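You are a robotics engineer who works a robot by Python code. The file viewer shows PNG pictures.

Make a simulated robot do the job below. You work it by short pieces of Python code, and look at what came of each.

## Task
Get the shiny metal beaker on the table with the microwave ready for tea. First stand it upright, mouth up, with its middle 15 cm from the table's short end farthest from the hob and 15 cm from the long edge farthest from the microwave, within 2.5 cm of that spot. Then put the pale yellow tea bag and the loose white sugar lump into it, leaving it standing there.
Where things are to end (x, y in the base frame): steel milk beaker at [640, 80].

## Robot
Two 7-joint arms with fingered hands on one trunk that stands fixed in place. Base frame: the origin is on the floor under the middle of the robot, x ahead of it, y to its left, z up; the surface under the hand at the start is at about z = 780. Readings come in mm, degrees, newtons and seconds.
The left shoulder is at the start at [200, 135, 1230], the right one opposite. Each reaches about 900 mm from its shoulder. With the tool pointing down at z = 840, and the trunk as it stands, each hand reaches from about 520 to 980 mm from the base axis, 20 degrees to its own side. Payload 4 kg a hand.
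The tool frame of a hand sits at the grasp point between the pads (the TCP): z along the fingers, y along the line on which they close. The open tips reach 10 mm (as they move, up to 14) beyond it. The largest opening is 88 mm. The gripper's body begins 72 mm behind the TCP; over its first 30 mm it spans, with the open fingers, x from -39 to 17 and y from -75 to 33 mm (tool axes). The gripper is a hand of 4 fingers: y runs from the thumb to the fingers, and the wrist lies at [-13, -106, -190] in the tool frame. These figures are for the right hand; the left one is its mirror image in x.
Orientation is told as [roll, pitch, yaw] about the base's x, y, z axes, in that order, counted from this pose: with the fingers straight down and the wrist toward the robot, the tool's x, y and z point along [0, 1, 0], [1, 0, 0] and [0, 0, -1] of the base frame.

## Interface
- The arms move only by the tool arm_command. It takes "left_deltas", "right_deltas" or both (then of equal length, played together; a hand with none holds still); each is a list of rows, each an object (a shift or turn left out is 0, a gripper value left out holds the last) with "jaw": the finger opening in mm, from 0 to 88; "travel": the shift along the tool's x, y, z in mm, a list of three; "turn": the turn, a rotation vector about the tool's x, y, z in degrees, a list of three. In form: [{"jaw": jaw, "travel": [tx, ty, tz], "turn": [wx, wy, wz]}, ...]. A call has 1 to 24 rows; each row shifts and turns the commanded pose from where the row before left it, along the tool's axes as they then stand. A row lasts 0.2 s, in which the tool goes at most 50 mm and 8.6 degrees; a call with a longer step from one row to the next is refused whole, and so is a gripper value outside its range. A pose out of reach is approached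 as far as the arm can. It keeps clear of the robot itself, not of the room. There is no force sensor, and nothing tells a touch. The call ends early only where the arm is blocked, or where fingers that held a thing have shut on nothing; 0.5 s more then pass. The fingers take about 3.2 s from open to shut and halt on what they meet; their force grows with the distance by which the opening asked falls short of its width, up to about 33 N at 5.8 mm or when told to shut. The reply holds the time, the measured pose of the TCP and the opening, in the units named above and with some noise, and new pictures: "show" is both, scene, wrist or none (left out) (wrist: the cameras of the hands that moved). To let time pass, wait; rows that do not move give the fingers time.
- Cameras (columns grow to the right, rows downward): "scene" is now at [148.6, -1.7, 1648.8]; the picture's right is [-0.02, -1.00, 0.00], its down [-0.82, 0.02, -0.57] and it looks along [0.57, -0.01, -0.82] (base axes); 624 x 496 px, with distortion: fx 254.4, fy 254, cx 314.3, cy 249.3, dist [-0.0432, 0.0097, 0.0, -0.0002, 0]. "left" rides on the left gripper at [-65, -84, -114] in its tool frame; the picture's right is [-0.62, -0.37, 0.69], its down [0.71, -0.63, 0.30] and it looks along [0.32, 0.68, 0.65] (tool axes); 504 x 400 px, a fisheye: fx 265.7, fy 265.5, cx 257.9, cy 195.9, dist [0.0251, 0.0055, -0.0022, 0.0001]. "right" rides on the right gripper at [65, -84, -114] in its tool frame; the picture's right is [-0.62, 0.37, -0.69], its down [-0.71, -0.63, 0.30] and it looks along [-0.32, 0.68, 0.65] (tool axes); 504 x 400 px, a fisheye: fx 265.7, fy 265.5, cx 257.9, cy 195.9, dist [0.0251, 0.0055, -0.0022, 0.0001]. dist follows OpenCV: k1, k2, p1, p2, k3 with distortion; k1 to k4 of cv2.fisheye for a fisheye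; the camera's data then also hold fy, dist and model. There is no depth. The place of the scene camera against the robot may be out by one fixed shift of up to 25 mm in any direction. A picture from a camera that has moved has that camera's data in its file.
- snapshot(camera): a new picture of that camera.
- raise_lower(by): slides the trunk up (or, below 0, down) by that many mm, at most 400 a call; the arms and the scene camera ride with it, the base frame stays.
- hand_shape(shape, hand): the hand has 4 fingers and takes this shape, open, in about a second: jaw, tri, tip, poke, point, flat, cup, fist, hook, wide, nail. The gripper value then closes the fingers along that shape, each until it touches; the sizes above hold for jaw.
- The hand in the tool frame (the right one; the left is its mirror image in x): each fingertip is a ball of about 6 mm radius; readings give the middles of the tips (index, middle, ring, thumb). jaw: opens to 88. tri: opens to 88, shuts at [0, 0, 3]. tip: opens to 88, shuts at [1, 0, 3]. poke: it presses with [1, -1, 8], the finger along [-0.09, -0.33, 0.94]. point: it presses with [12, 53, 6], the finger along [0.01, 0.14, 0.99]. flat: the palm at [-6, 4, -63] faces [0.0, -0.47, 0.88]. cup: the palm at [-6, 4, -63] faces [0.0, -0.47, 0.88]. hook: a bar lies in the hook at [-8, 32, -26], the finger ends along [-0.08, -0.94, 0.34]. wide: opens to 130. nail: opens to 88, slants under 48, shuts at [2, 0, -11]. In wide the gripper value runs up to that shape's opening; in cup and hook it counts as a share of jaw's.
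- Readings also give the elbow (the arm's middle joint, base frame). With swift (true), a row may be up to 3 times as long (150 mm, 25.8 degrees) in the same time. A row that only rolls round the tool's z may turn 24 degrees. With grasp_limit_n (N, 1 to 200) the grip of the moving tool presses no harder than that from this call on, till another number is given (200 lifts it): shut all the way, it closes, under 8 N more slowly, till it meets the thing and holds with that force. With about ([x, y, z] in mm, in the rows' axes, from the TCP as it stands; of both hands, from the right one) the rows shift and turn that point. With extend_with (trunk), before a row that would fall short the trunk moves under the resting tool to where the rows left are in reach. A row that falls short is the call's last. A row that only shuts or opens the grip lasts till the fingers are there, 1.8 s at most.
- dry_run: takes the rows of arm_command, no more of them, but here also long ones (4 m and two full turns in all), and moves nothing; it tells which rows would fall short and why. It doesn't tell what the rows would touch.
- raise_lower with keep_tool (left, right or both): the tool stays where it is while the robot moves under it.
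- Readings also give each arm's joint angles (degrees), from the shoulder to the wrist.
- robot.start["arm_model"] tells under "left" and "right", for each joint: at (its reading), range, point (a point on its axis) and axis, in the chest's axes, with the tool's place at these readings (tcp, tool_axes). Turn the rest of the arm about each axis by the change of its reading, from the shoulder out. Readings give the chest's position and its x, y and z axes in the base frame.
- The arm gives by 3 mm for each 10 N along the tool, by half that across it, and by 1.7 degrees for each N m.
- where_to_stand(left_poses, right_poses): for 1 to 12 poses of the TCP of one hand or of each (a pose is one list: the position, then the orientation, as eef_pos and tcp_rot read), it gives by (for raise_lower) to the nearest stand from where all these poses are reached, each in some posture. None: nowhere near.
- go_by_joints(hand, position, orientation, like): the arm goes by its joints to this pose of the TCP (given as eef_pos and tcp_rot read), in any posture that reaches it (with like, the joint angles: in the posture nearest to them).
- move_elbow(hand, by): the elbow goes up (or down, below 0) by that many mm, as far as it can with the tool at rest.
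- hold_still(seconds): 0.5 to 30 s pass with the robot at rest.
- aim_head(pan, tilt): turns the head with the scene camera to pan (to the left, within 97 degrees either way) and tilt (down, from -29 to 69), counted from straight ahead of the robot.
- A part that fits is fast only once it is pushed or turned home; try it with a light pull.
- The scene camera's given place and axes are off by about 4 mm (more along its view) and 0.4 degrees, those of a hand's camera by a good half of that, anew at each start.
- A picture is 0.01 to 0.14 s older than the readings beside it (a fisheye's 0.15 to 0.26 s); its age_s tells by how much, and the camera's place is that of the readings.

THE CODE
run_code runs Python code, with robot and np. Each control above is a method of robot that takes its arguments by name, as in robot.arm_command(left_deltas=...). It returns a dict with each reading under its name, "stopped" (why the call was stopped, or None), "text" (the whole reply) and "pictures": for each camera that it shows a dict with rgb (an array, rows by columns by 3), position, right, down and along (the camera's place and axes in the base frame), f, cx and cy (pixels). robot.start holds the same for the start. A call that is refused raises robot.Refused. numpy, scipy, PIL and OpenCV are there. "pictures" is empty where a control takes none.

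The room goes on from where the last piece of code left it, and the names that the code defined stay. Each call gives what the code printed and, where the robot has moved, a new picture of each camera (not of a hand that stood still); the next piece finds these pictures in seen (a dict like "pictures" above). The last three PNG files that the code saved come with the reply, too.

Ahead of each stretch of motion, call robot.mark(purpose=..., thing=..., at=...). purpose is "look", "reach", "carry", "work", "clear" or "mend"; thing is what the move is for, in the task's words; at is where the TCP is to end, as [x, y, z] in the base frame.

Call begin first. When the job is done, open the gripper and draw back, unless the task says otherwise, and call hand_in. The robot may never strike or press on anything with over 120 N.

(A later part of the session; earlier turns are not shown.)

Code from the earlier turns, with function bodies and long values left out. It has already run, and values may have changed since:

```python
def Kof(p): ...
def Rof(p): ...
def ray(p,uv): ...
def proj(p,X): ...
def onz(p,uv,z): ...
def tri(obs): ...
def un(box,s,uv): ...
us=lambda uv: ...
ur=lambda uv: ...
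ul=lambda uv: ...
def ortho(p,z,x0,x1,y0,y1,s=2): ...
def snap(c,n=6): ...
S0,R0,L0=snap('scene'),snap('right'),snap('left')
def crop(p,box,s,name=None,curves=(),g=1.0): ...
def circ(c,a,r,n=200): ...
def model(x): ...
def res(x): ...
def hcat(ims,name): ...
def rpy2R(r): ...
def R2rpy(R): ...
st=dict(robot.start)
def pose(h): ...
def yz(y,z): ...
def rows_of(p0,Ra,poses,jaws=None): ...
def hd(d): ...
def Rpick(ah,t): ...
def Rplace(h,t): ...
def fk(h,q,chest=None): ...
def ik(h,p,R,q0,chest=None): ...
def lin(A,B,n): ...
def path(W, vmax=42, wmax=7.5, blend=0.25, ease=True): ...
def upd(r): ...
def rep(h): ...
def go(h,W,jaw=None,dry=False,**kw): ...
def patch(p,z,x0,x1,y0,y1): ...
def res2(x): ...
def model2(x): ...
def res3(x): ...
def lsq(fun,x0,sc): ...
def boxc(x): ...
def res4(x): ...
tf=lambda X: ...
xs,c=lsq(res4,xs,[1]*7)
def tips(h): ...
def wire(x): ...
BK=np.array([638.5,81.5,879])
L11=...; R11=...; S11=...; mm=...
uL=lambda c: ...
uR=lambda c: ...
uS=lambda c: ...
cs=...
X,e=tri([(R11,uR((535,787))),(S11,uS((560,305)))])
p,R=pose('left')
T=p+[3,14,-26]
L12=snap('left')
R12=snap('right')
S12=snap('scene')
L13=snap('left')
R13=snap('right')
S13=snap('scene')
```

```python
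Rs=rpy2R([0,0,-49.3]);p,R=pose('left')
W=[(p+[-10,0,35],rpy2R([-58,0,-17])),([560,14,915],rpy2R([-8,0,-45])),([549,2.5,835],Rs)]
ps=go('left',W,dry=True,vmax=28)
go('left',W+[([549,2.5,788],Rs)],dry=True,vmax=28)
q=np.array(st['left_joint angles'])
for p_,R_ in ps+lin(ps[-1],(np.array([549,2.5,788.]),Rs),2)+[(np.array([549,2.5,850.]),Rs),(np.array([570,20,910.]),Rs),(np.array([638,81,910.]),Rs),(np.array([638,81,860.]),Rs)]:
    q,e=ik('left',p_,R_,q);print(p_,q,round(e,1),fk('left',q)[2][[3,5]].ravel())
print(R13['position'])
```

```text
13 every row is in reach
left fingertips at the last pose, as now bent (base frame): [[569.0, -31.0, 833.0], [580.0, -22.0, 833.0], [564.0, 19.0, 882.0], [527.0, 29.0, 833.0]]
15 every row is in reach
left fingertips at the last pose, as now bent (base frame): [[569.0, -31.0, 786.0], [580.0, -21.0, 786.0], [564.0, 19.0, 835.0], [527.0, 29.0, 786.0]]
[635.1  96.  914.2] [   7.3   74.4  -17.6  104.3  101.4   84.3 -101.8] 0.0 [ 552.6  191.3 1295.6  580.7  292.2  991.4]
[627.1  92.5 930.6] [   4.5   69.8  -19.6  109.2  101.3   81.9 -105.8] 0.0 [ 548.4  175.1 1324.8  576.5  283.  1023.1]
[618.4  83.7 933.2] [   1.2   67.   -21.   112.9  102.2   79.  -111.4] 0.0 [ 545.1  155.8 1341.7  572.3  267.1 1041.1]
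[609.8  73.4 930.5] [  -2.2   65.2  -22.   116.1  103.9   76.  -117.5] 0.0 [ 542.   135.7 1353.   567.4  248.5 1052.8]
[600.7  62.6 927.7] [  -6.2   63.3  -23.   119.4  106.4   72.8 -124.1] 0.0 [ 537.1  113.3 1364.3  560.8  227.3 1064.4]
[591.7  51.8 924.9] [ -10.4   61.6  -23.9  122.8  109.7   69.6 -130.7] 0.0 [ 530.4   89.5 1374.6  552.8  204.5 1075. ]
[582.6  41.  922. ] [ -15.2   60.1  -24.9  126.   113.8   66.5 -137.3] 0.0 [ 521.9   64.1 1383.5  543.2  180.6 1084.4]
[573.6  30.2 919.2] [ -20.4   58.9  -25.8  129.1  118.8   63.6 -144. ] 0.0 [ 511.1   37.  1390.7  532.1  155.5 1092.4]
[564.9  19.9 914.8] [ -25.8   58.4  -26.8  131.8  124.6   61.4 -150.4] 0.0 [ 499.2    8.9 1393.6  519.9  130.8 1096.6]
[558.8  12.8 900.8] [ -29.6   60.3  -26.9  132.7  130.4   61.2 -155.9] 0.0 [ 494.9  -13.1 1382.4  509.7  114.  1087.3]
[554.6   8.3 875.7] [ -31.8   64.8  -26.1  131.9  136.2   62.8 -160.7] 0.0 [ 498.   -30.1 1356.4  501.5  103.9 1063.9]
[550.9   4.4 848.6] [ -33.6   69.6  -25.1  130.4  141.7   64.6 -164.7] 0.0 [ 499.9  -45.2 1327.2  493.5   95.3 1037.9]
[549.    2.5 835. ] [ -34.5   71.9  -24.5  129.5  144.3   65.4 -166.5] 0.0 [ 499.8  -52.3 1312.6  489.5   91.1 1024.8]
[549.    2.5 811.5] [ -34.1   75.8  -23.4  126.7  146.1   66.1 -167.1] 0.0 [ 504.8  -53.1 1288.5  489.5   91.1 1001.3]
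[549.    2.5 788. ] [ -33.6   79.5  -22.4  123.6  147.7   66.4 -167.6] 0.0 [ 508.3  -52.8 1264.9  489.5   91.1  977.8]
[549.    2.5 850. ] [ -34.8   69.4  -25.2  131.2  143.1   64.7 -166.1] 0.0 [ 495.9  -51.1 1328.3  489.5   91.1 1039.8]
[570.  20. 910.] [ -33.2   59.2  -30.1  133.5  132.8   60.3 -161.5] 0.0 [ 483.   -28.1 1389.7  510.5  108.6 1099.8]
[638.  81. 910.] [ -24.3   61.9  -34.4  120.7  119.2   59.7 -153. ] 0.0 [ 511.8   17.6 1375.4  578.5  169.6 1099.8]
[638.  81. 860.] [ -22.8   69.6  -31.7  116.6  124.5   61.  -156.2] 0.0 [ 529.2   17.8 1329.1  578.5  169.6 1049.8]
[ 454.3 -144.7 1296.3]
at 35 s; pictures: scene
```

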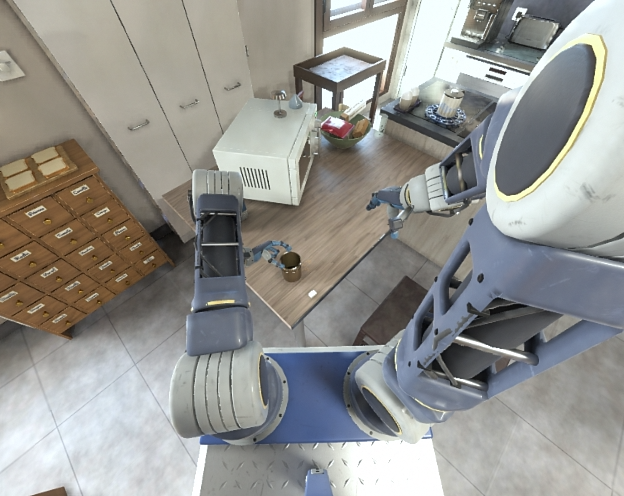

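```python
def sim(h,W,vmax=30,pr=True):
    A=pose(h);ps=path([A]+[(np.array(a_,float),b_) for a_,b_ in W],vmax=vmax);q=np.array(st[h+'_joint angles'])
    for i,(p_,R_) in enumerate(ps):
        q,e=ik(h,p_,R_,q)
        if pr and (i%2==0 or i==len(ps)-1):print(p_,q,round(e,1),fk(h,q)[2][[3,5]].ravel())
    print(robot.dry_run(**{h+'_deltas':rows_of(*A,[(np.array(a_,float),b_) for a_,b_ in W])})['text'])
p,R=pose('left')
WL=[(p+[0,25,45],R),([620,360,1040],rpy2R([-45,0,-25]))]
sim('left',WL)
Rs=rpy2R([0,0,40.7])
WR=[([565,-50,980],rpy2R([0,0,38])),([549,2.5,835],Rs)]
sim('right',WR+[([549,2.5,788],Rs),([552,5,915],Rs),([638,81,915],rpy2R([10,0,40.7])),([638,81,870],rpy2R([10,0,40.7]))])
```

```text
[638.8 102.5 913. ] [  8.8  75.8 -17.2 102.1 100.6  85.8 -99.6] 0.0 [ 552.5  200.6 1286.8  582.9  301.1  982.7]
[637.4 138.4 952.3] [ 10.5  70.5 -21.  103.7  95.8  87.8 -97.5] 0.0 [ 543.2  212.2 1320.5  583.4  335.9 1026.3]
[633.3 190.5 973.6] [ 13.1  67.9 -25.8 101.3  89.9  89.7 -97. ] 0.0 [ 534.1  229.4 1337.3  584.5  384.4 1060. ]
[629.3 241.9 993.7] [ 15.9  66.2 -30.   97.4  84.7  91.7 -96.6] 0.0 [ 524.7  246.8 1348.9  585.1  431.  1092.2]
[ 625.1  294.7 1014.4] [ 19.1  65.1 -33.6  92.   80.   94.1 -96.2] 0.0 [ 514.8  265.7 1356.3  585.2  477.9 1125.1]
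[ 621.   347.5 1035.1] [ 22.7  64.8 -36.6  85.1  76.1  96.8 -95.8] 0.0 [ 504.2  286.4 1359.2  584.7  523.8 1157.6]
[ 620.  360. 1040.] [ 23.7  64.9 -37.2  83.2  75.4  97.5 -95.7] 0.0 [ 501.5  291.6 1359.2  584.5  534.5 1165.2]
every row is in reach
left fingertips at the last pose, as now bent (base frame): [[651.0, 337.0, 1044.0], [656.0, 346.0, 1034.0], [637.0, 404.0, 1058.0], [587.0, 372.0, 1039.0]]
[ 558.2 -161.8 1170.2] [ -35.1    5.3  -54.8  139.3   75.2   30.4 -109.2] 0.0 [ 262.1 -128.1 1589.3  467.8 -219.8 1359.6]
[ 560.  -132.4 1120.1] [ -33.5   16.3  -50.6  142.8   97.    36.5 -129.7] 0.0 [ 319.   -90.3 1571.8  473.  -195.2 1309.5]
[ 561.7 -103.7 1071.3] [ -33.8   27.6  -46.7  144.2  112.1   44.2 -142.2] 0.0 [ 372.5  -51.9 1540.2  478.5 -171.  1260.8]
[ 563.5  -74.2 1021.1] [ -34.8   38.8  -41.9  143.6  123.5   51.5 -149.6] 0.0 [ 417.1  -14.1 1496.4  484.3 -145.9 1210.7]
[563.5 -47.  970. ] [ -36.1   49.2  -36.9  141.4  132.9   57.2 -154.2] 0.0 [ 449.1   19.2 1446.   487.8 -122.3 1159.7]
[557.9 -26.8 915.9] [ -37.2   59.3  -32.   138.5  141.9   62.  -157.4] 0.0 [ 471.5   46.7 1389.8  483.8 -103.5 1105.6]
[551.9  -7.1 861.5] [ -38.5   68.6  -27.4  133.9  149.5   64.9 -159.3] 0.0 [ 482.6   68.3 1333.9  479.1  -85.2 1051.2]
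[549.    2.5 808.2] [ -38.7   77.1  -24.   127.8  154.7   66.3 -160.5] 0.0 [ 489.8   77.7 1280.2  476.9  -76.2  997.9]
[550.    3.3 828.3] [ -39.1   73.8  -24.9  130.1  153.2   65.5 -160. ] 0.0 [ 485.9   77.1 1301.2  477.8  -75.4 1018. ]
[551.4   4.5 886.6] [ -40.3   63.6  -28.   136.   148.2   62.  -158.5] 0.0 [ 468.7   70.1 1363.6  479.2  -74.2 1076.3]
[574.3  24.7 915. ] [ -39.7   57.4  -28.   132.9  141.4   54.8 -152.1] 0.0 [ 458.3   57.1 1399.3  507.8  -60.5 1103.9]
[616.8  62.2 915. ] [ -36.6   57.4  -24.3  121.9  133.    47.7 -140.8] 0.0 [ 467.4   44.8 1398.7  560.8  -35.2 1101.4]
[638.  81. 885.] [ -34.6   62.8  -21.7  113.8  131.2   46.4 -136.6] 0.0 [ 484.6   44.8 1367.   587.3  -22.5 1069.6]
[638.  81. 870.] [ -34.5   65.2  -21.4  112.5  132.6   47.1 -137.5] 0.0 [ 489.3   47.4 1353.   587.3  -22.5 1054.6]
every row is in reach
right fingertips at the last pose, as now bent (base frame): [[671.0, 116.0, 866.0], [681.0, 107.0, 863.0], [690.0, 96.0, 863.0], [600.0, 47.0, 866.0]]
at 35 s; pictures: scene
```

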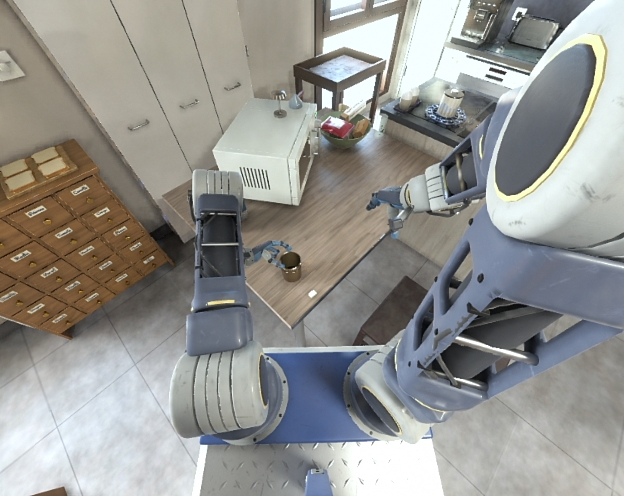

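```python
p,R=pose('left')
WL=[(p+[0,25,45],R),([585,415,1050],rpy2R([-50,0,-20]))]
d=robot.dry_run(left_deltas=rows_of(p,R,[(np.array(a_,float),b_) for a_,b_ in WL]));print(d['text'])
if 'every row' in d['text']:
    robot.mark(purpose='clear',thing='pale yellow tea bag',at=[585,415,1050])
    r=go('left',WL,jaw=88)
    if not r['stopped'] and st['left_elbow'][1]>290:
        robot.mark(purpose='reach',thing='loose white sugar lump',at=[549,2.5,788])
        upd(robot.hand_shape(shape='tip',hand='right'))
        go('right',WR,jaw=36);print(st['right_fingertips'])
        R14=snap('right');L14=snap('left')
        crop(R14,(0,0,330,400),3,'a.png',[wire(xs),mm,tips('right')],g=.8)
```

```text
every row is in reach
left fingertips at the last pose, as now bent (base frame): [[618.0, 395.0, 1054.0], [621.0, 403.0, 1044.0], [598.0, 461.0, 1064.0], [551.0, 424.0, 1049.0]]
left 38.3 [588.7, 414.8, 1050.4] [-50.0, 0.2, -19.9] 81.5 [35.8, 64.3, -30.5, 78.1, 69.5, 99.4, -90.0] [463.5, 349.9, 1357.9] [202.0, 0.8, 1230.6] None
right 42.6 [548.0, 2.2, 833.3] [-0.3, 0.3, 40.8] 36.6 [-46.9, 76.7, -32.4, 131.5, 152.6, 69.8, -151.4] [457.4, 111.9, 1284.2] [202.2, 1.2, 1231.1] None
[[-0.1, 23.8, 3.2], [-7.6, -2.5, -40.2], [-21.9, -6.5, -46.0], [-0.3, -24.2, 2.2]]
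at 44 s; pictures: scene, right, left, a.png
```

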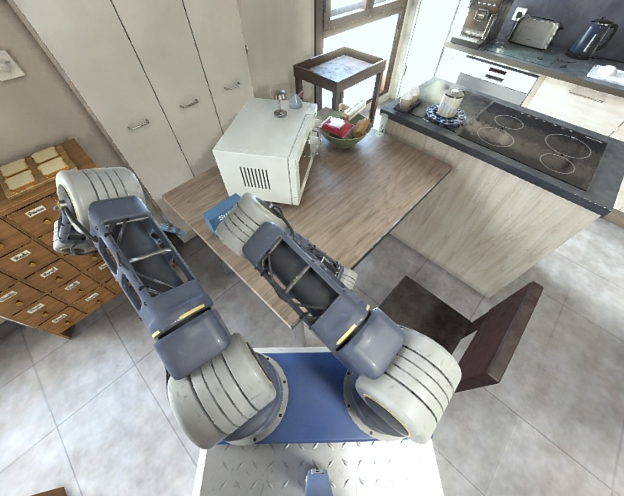

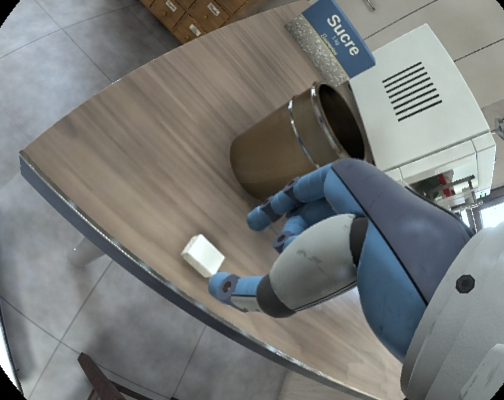

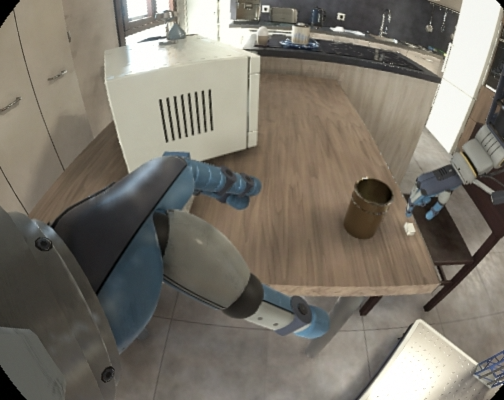

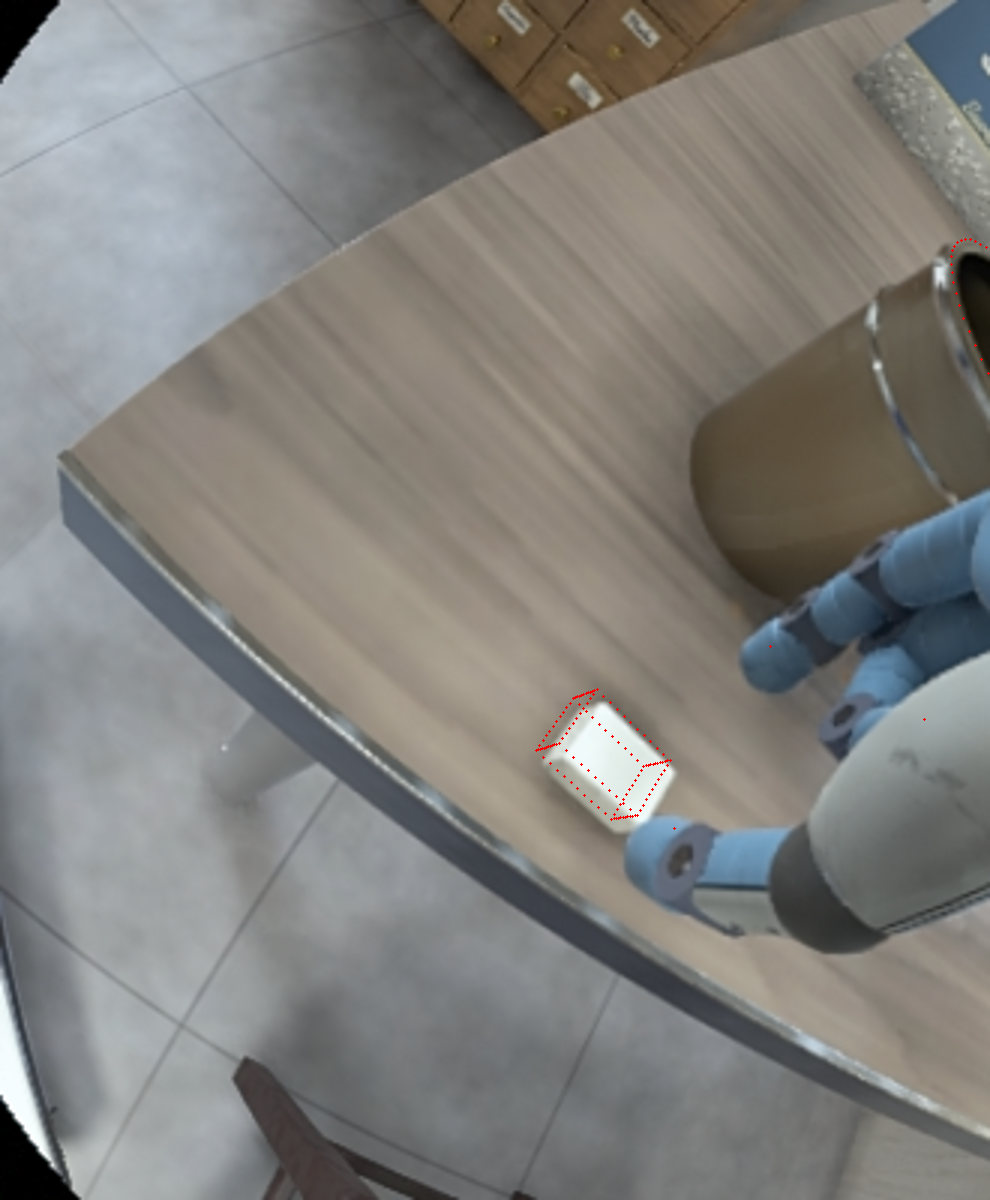

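```python
print(onz(R14,un((0,0),3,(610,764)),784))
go('right',[([548.7,1,788.3],Rs)],jaw=32,vmax=10);print(tips('right'))
R15=snap('right');L15=snap('left')
crop(R15,(170,190,330,330),6,'a.png',[wire(xs),tips('right')],g=.8);crop(L15,(375,180,465,260),10,'b.png',[tips('right')],g=.8)
```

```text
[550.8   0.9 784. ]
right 47.0 [549.9, -1.0, 789.2] [0.0, -0.2, 40.8] 30.3 [-45.4, 83.4, -30.1, 125.9, 155.7, 71.0, -151.8] [465.1, 109.4, 1241.2] [201.5, 1.1, 1230.1] None
[[564.9  13.1 786.3]
 [551.9  -8.1 828.6]
 [559.2 -21.9 835.2]
 [531.6 -15.5 785.6]]
at 48 s; pictures: scene, right, a.png, b.png
```

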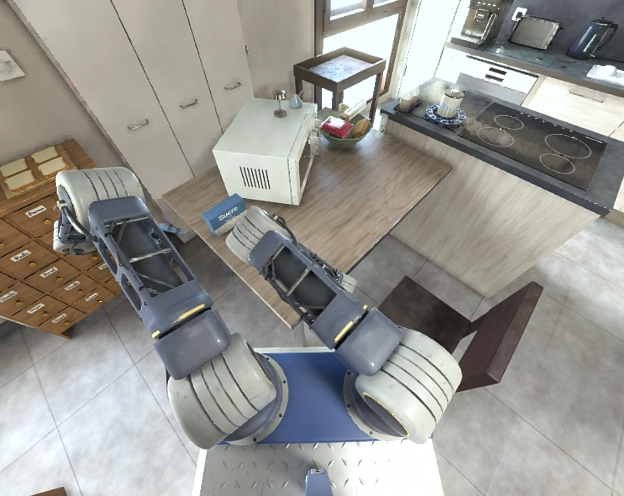

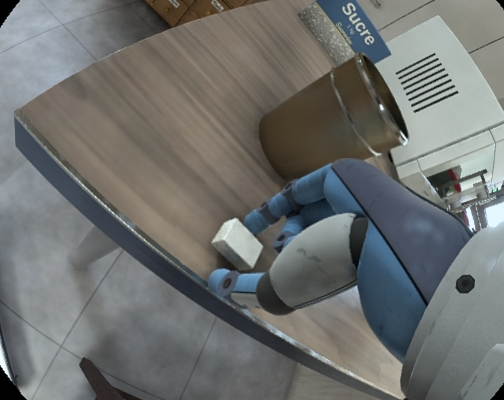

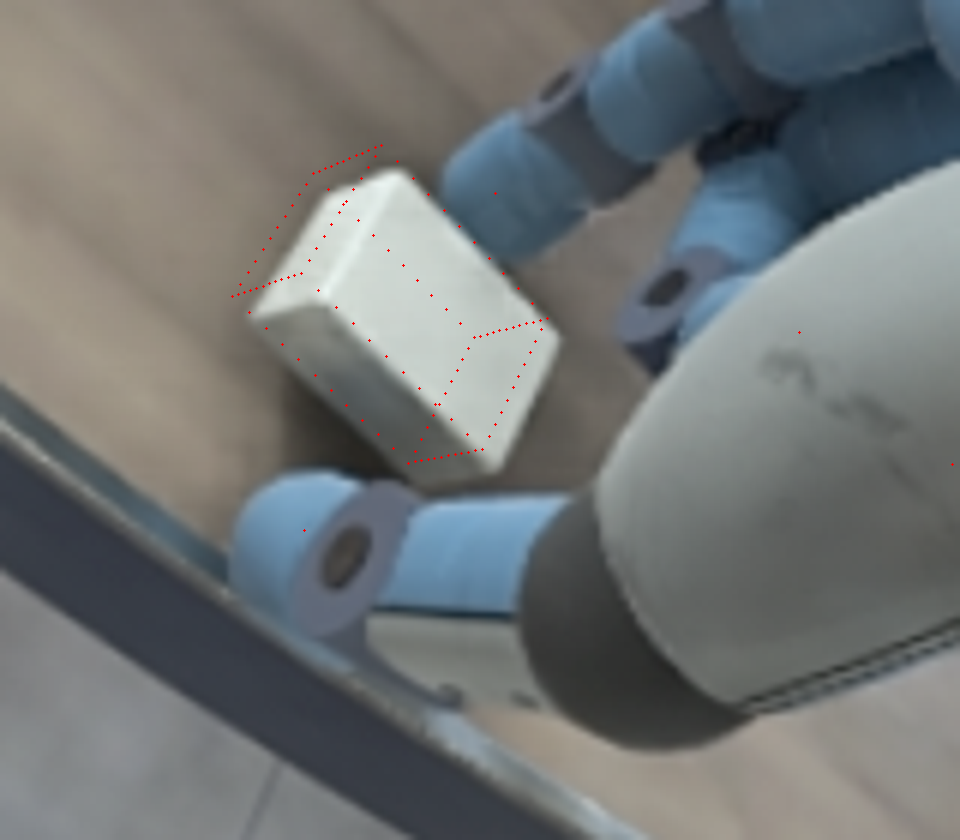

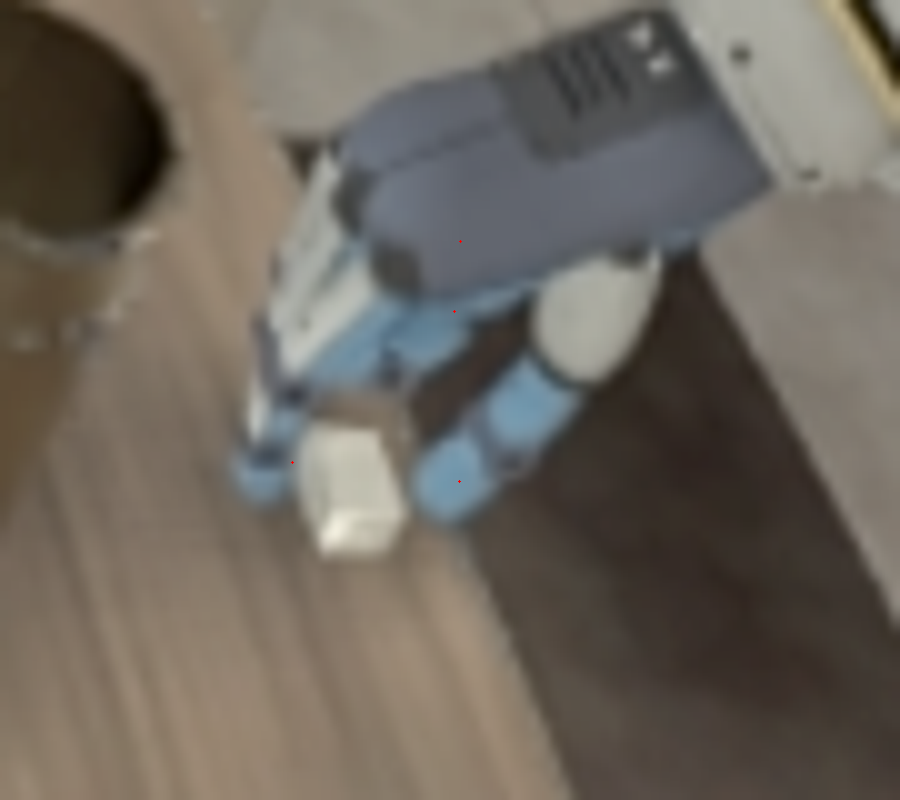

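```python
r=upd(robot.arm_command(right_deltas=[{'jaw':26,'travel':[0,0.8,1]},{'jaw':0}],grasp_limit_n=5));rep('right');print(st['right_fingertips']);print(tips('right'))
R16=snap('right');crop(R16,(170,190,330,330),6,'a.png',[wire(xs),tips('right')],g=.8)
```

```text
right 50.9 [551.0, -0.7, 789.4] [0.1, -0.3, 40.6] 23.1 [-45.4, 83.6, -30.0, 125.7, 156.0, 71.2, -151.9] [466.6, 109.1, 1241.6] [201.5, 1.1, 1230.1] None
[[1.5, 15.1, 2.4], [-7.3, -3.4, -45.8], [-21.6, -6.8, -50.1], [-0.1, -13.9, 1.8]]
[[561.5  10.3 787.1]
 [553.   -8.7 835.2]
 [559.8 -21.8 839.4]
 [540.5  -9.8 787.5]]
at 51 s; pictures: scene, right, a.png
```

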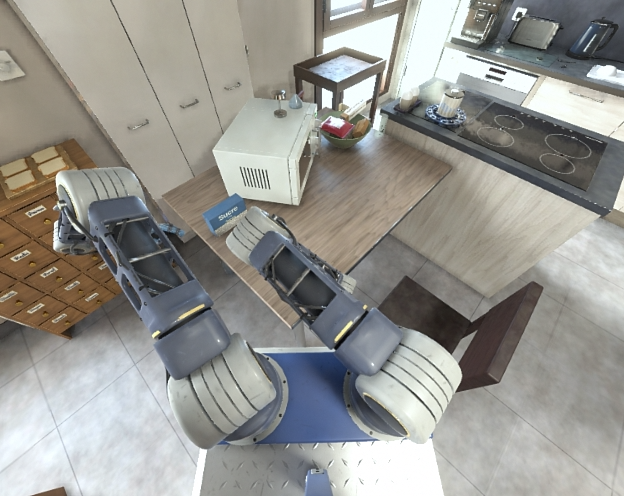

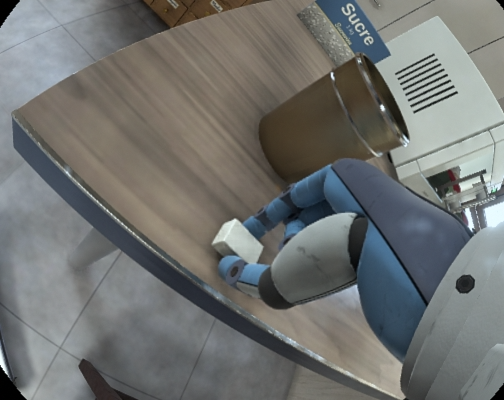

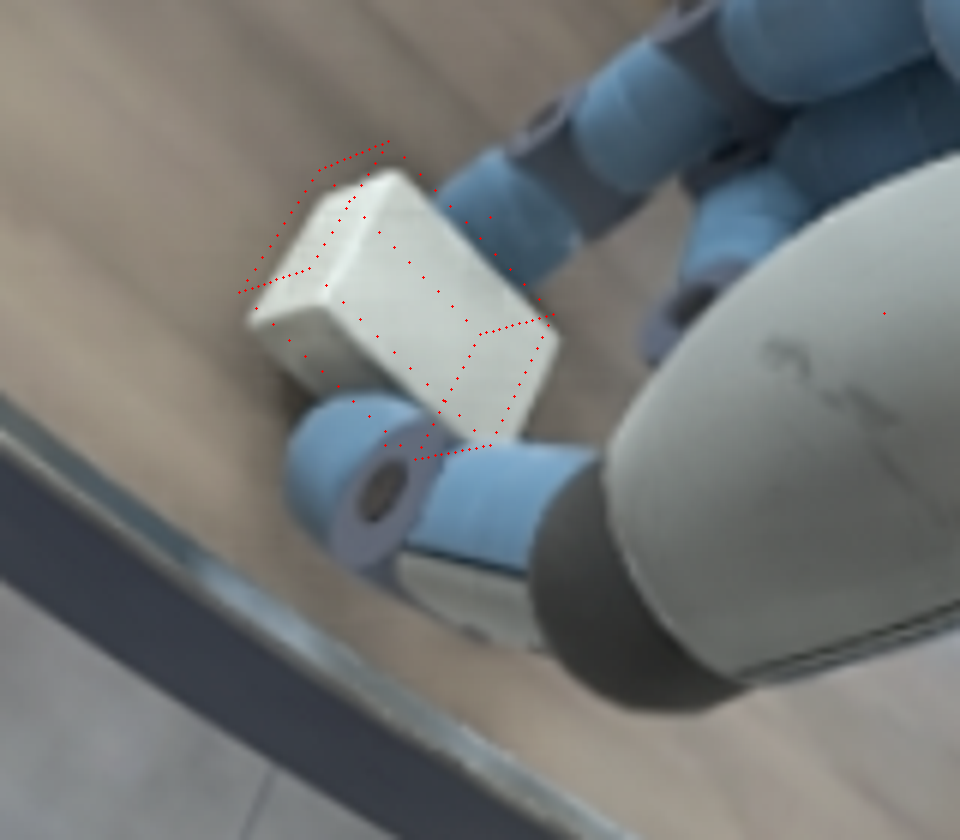

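```python
robot.mark(purpose='carry',thing='loose white sugar lump',at=[638.5,81,868])
r=upd(robot.arm_command(right_deltas=[{'travel':[0,0,-d]} for d in (4,8,8,12,16,16)]));rep('right');print(st['right_fingertips'])
R17=snap('right');crop(R17,(170,190,330,330),6,'a.png',g=.8)
L17=snap('left');crop(L17,(340,140,480,250),7,'b.png',g=.8)
```

```text
right 53.1 [549.9, -2.9, 852.6] [0.0, 0.0, 40.8] 21.6 [-47.2, 74.0, -34.5, 133.7, 149.9, 70.3, -150.4] [454.6, 113.2, 1301.5] [201.6, 1.1, 1229.9] None
[[1.0, 14.2, 2.4], [-6.9, -2.1, -48.1], [-20.9, -4.8, -54.2], [-0.5, -12.8, 1.0]]
at 54 s; pictures: scene, right, a.png, b.png
```

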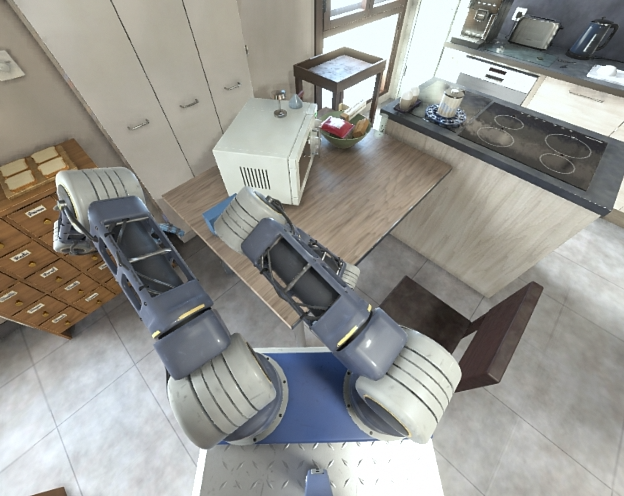

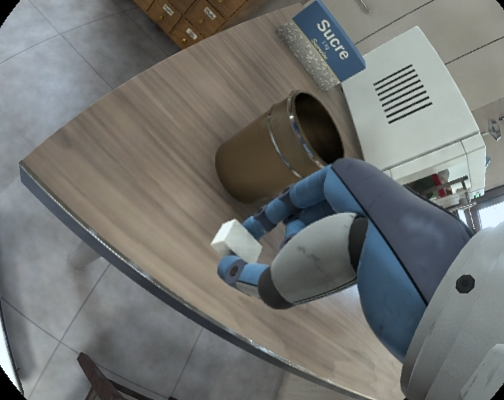

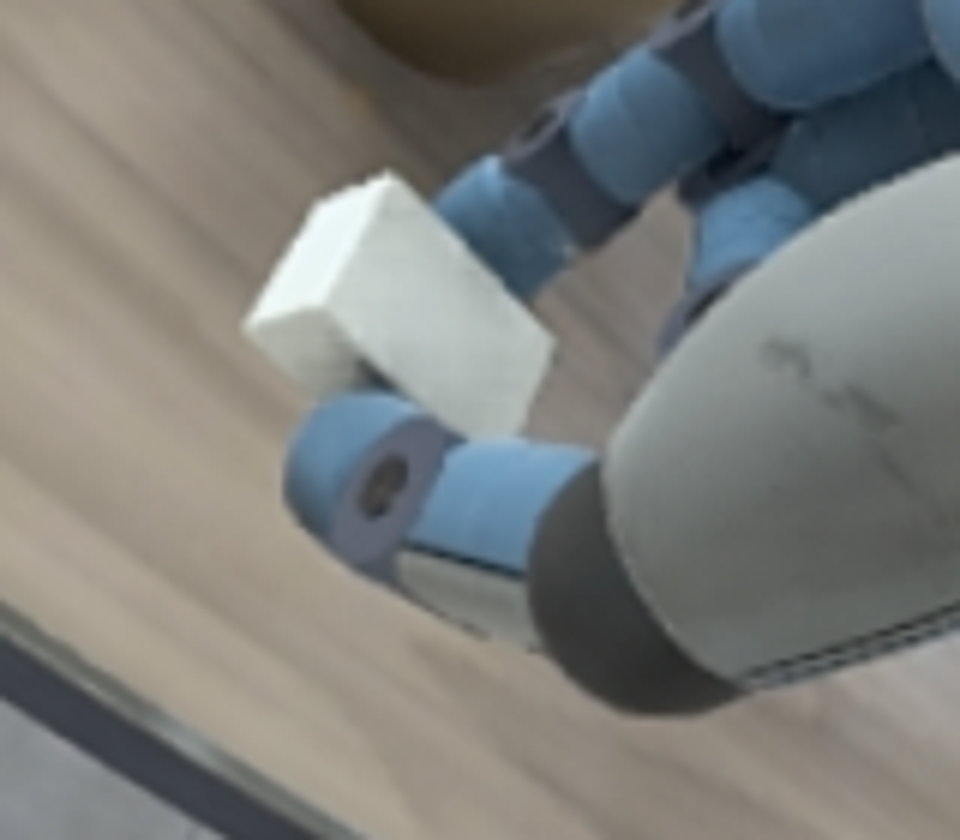

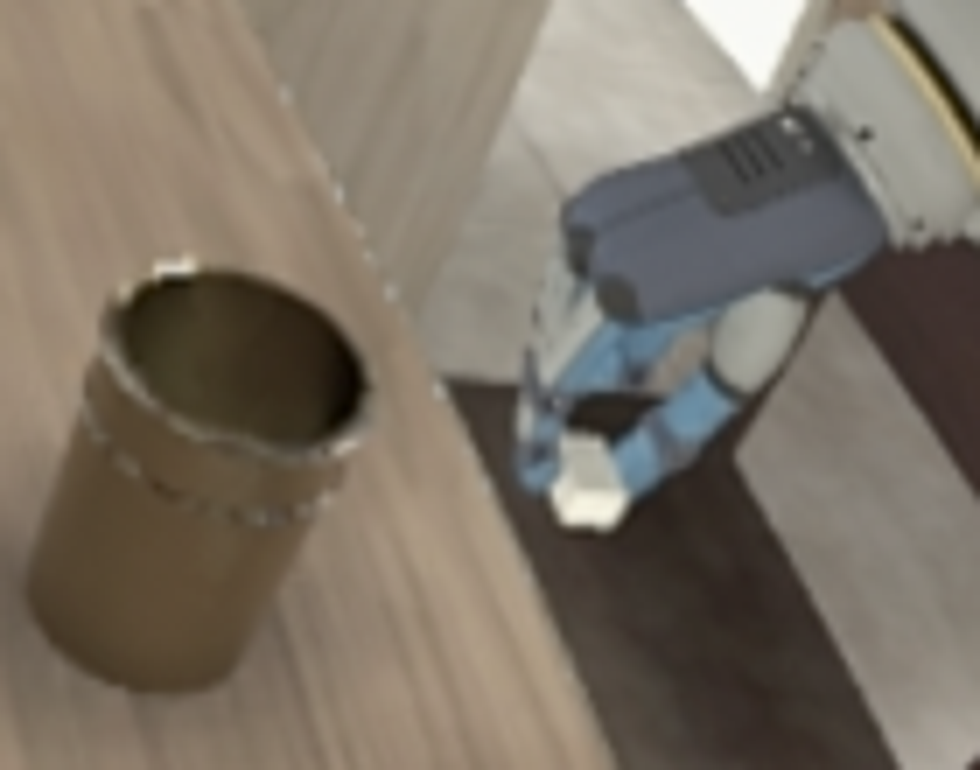

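```python
Rd2=rpy2R([0,0,35])
go('right',[([572,20,912],Rs),([630,73,912],Rd2),([639,81.5,895],Rd2)],vmax=16,blend=.15);print(st['right_fingertips'])
R18=snap('right');crop(R18,(110,150,330,350),5,'a.png',[mm],g=.65)
L18=snap('left');crop(L18,(330,130,440,250),8,'b.png',[mm],g=.8)
```

```text
right 59.2 [639.1, 84.7, 893.4] [-0.1, -0.2, 35.1] 21.1 [-52.2, 64.6, -34.7, 118.4, 145.7, 45.4, -134.0] [425.1, 120.1, 1355.5] [201.6, 1.1, 1229.9] None
[[1.0, 14.2, 2.4], [-6.9, -2.1, -48.1], [-20.9, -4.8, -54.2], [1.0, -12.7, 0.5]]
at 60 s; pictures: scene, right, a.png, b.png
```

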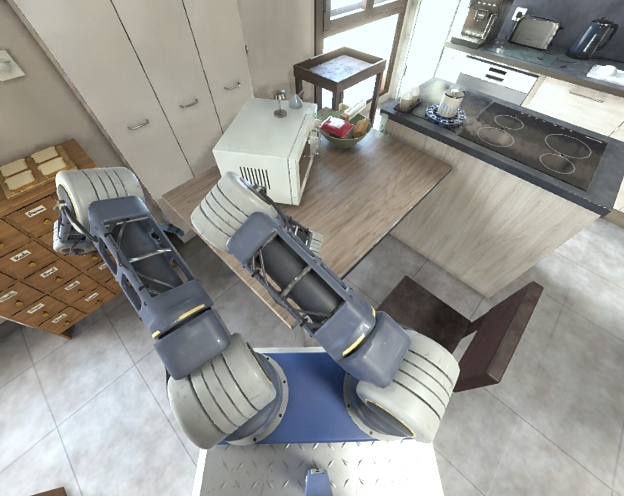

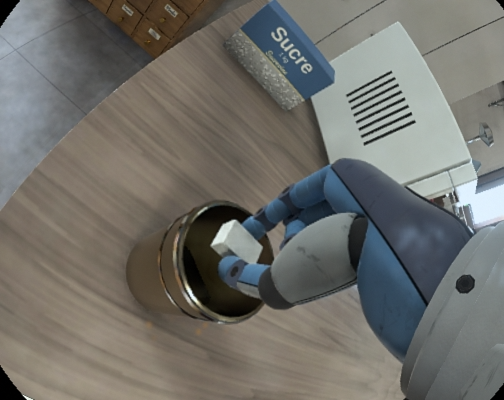

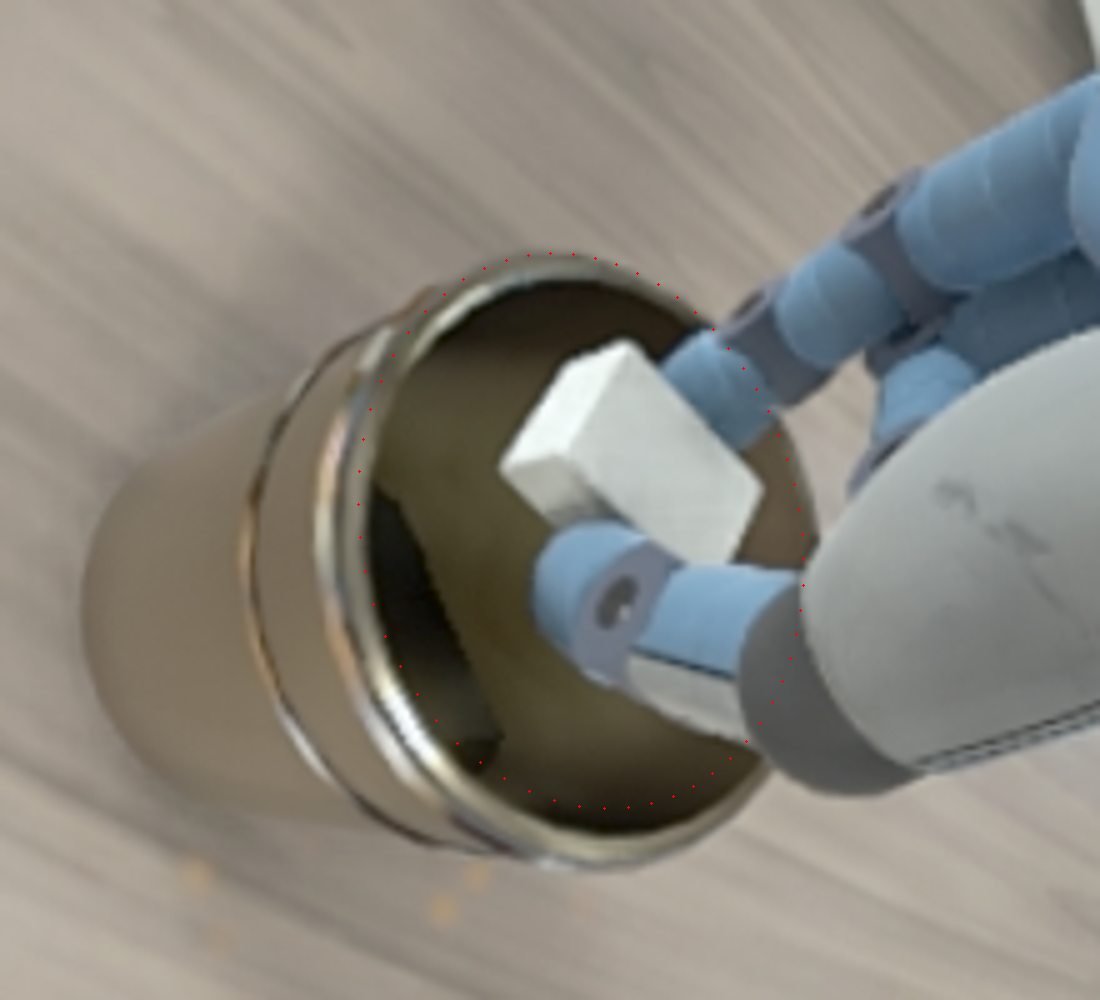

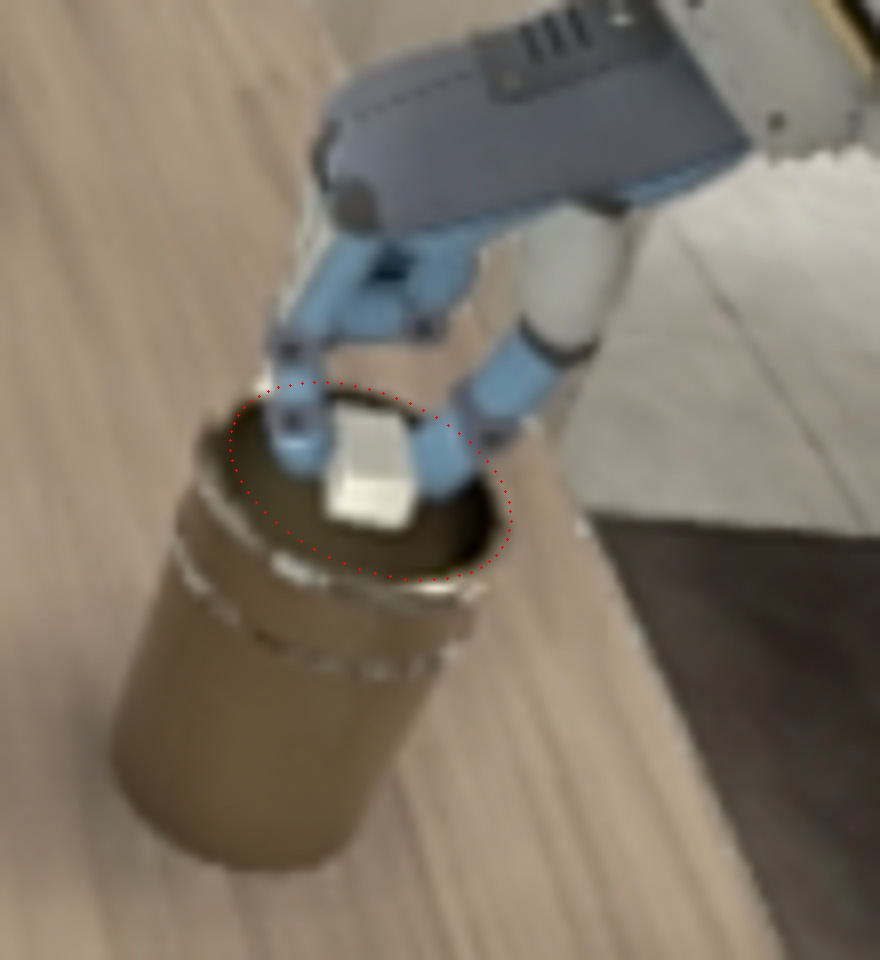

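```python
robot.mark(purpose='carry',thing='loose white sugar lump',at=[640.5,83,876])
go('right',[([640.5,83,876],Rd2)],vmax=8)
R19=snap('right',2)
robot.mark(purpose='clear',thing='loose white sugar lump',at=[640.5,83,876])
r=upd(robot.arm_command(right_deltas=[{'jaw':29}]));rep('right');print(st['right_fingertips'])
R20=snap('right');hcat([crop(R19,(110,150,330,350),3,None,g=.65),crop(R20,(110,150,330,350),4,None,[mm],g=.6)],'a.png')
L20=snap('left');crop(L20,(330,130,440,250),8,'b.png',[mm],g=.8)
```

```text
right 61.6 [639.0, 83.0, 878.2] [0.3, 0.1, 35.1] 21.1 [-51.6, 67.2, -34.1, 116.8, 146.4, 46.0, -133.9] [428.3, 123.9, 1342.1] [201.7, 1.1, 1229.8] None
right 63.1 [638.9, 82.6, 878.3] [0.3, 0.1, 35.1] 29.6 [-51.5, 67.2, -34.1, 116.9, 146.4, 46.1, -133.9] [428.3, 123.9, 1342.1] [201.7, 1.1, 1229.9] None
[[-0.4, 20.0, 3.1], [-6.9, -3.1, -40.4], [-20.9, -6.0, -47.2], [-0.3, -20.4, 2.1]]
at 64 s; pictures: scene, right, a.png, b.png
```

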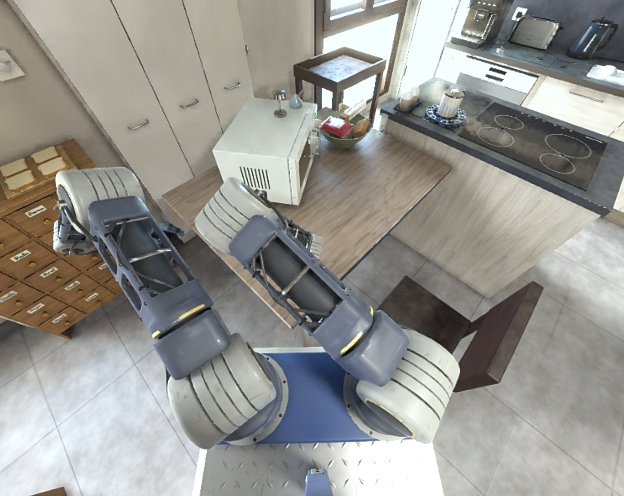

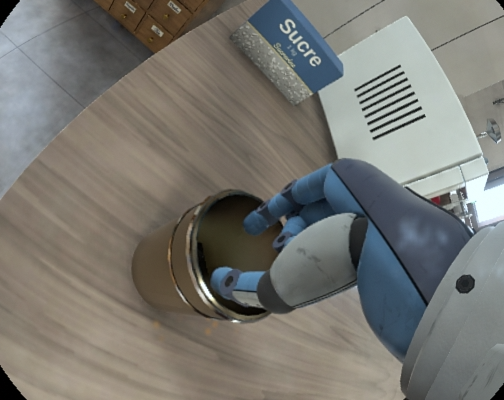

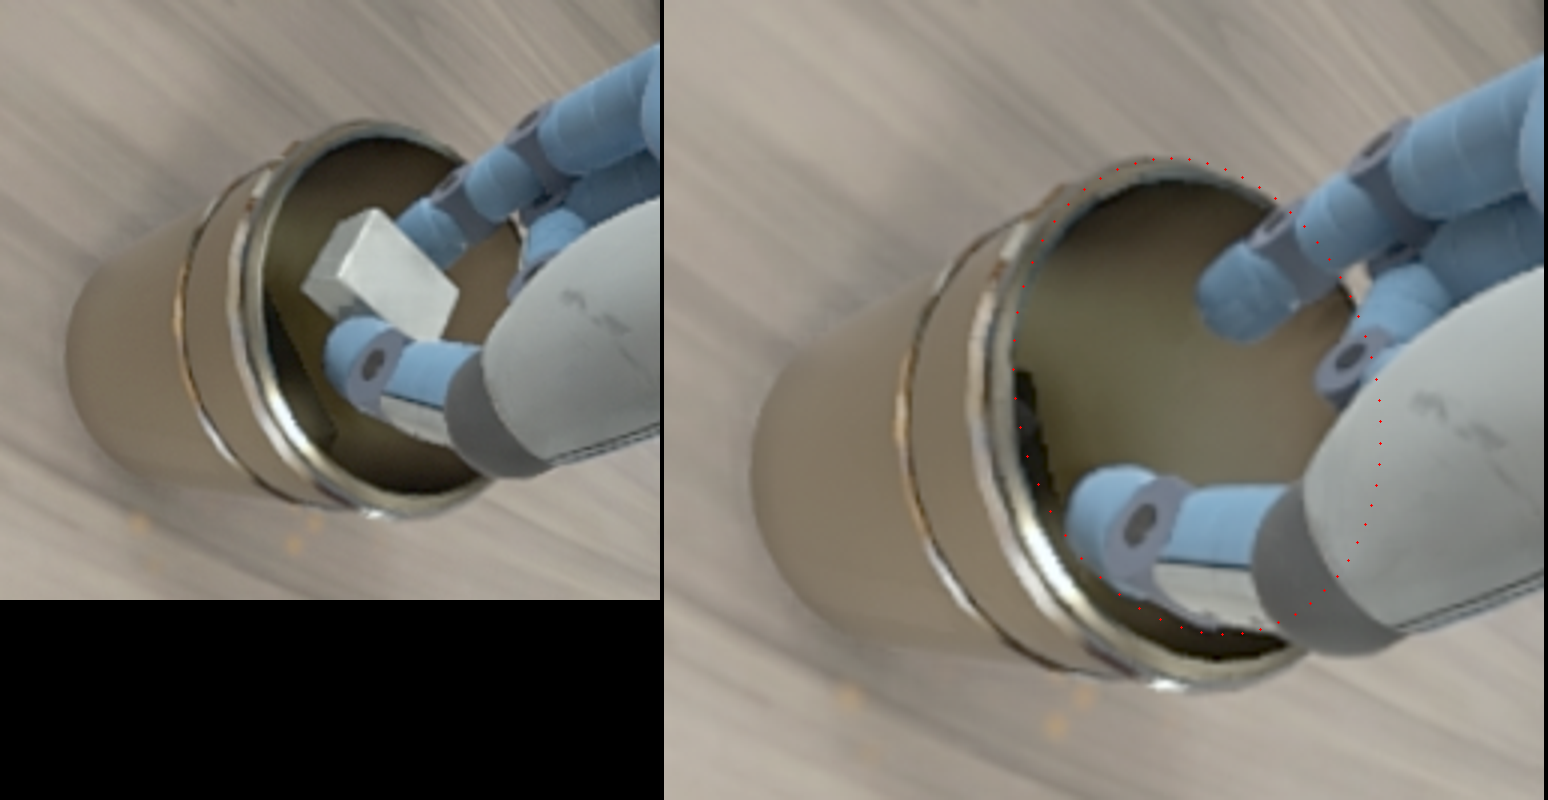

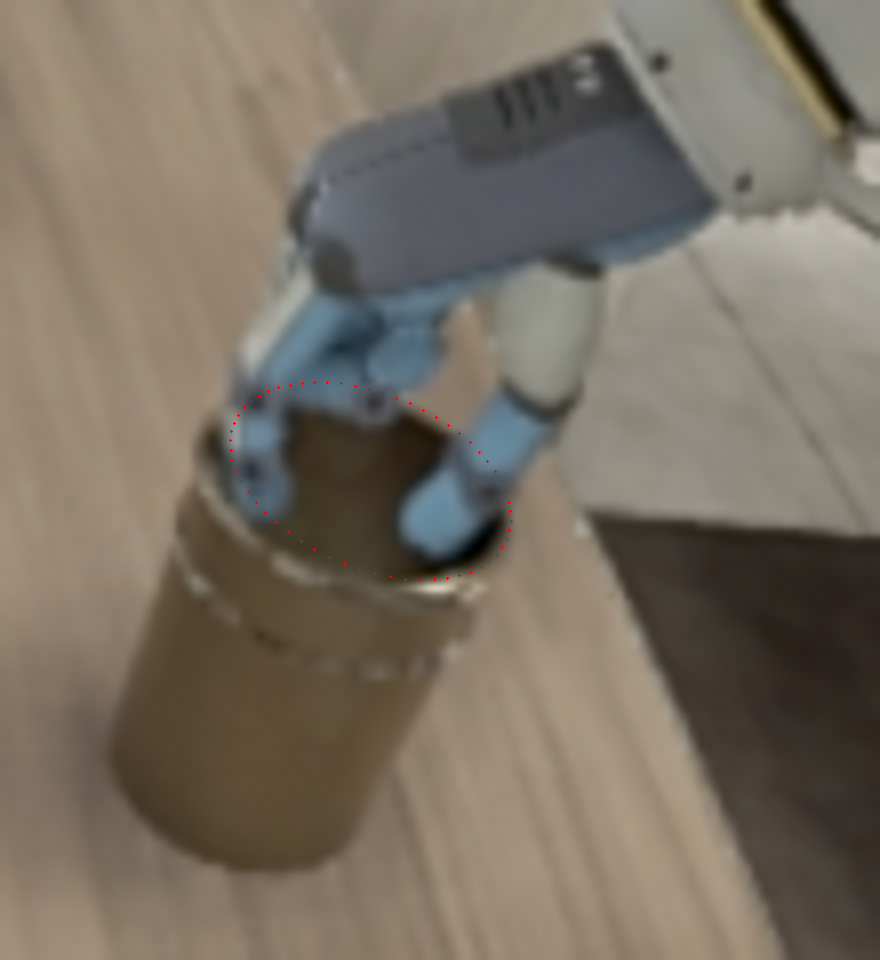

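```python
A=pose('right');E=np.array([715,25,1040.])
ps=path([A,(A[0]+[0,0,65],A[1]),(E,rpy2R([0,0,10]))],vmax=28)
rows=rows_of(*A,ps,[88 if q[0][2]>940 else None for q in ps])
d=robot.dry_run(right_deltas=rows);print(d['text'])
if 'every row' in d['text']:
    robot.mark(purpose='clear',thing='shiny metal beaker',at=[715,25,1040])
    r=upd(robot.arm_command(right_deltas=rows));rep('right')
    R21=snap('right',10);c=proj(R21,BK)[0].astype(int);print(c)
    crop(R21,(max(0,c[0]-60),c[1]-60,c[0]+60,min(400,c[1]+60)),8,'a.png',[mm],g=.55)
    S21=snap('scene');hcat([crop(S0,(150,80,400,340),3),crop(S21,(150,80,400,340),3)],'b.png')
    # distances from the table's edges, from the close right-hand picture
    e1=[onz(R14,un((0,0),3,c_),779) for c_ in((66,451),(340,248),(550,131))];e2=[onz(R14,un((0,0),3,c_),779) for c_ in((62,458),(300,682),(700,985))]
    for e in(e1,e2):
        u=e[-1]-e[0];u/=np.linalg.norm(u);v=BK-e[0];print(np.array(e),abs(u[0]*v[1]-u[1]*v[0]))
```

```text
every row is in reach
right fingertips at the last pose, as now bent (base frame): [[736.0, 29.0, 1035.0], [713.0, 18.0, 1078.0], [713.0, 4.0, 1085.0], [695.0, 22.0, 1035.0]]
right 68.9 [718.0, 24.0, 1039.0] [0.1, 0.1, 9.9] 79.4 [-41.9, 42.2, -32.0, 114.2, 126.7, 15.6, -109.3] [413.2, 28.5, 1473.7] [201.7, 1.0, 1230.1] None
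[ 52 272]
[[432.4  76.8 779. ]
 [494.9 139.5 779. ]
 [568.6 214.2 779. ]] 143.03189191497265
[[431.6  75.2 779. ]
 [481.3  27.5 779. ]
 [565.6 -60.1 779. ]] 151.40680676752822
at 70 s; pictures: scene, right, a.png, b.png
```

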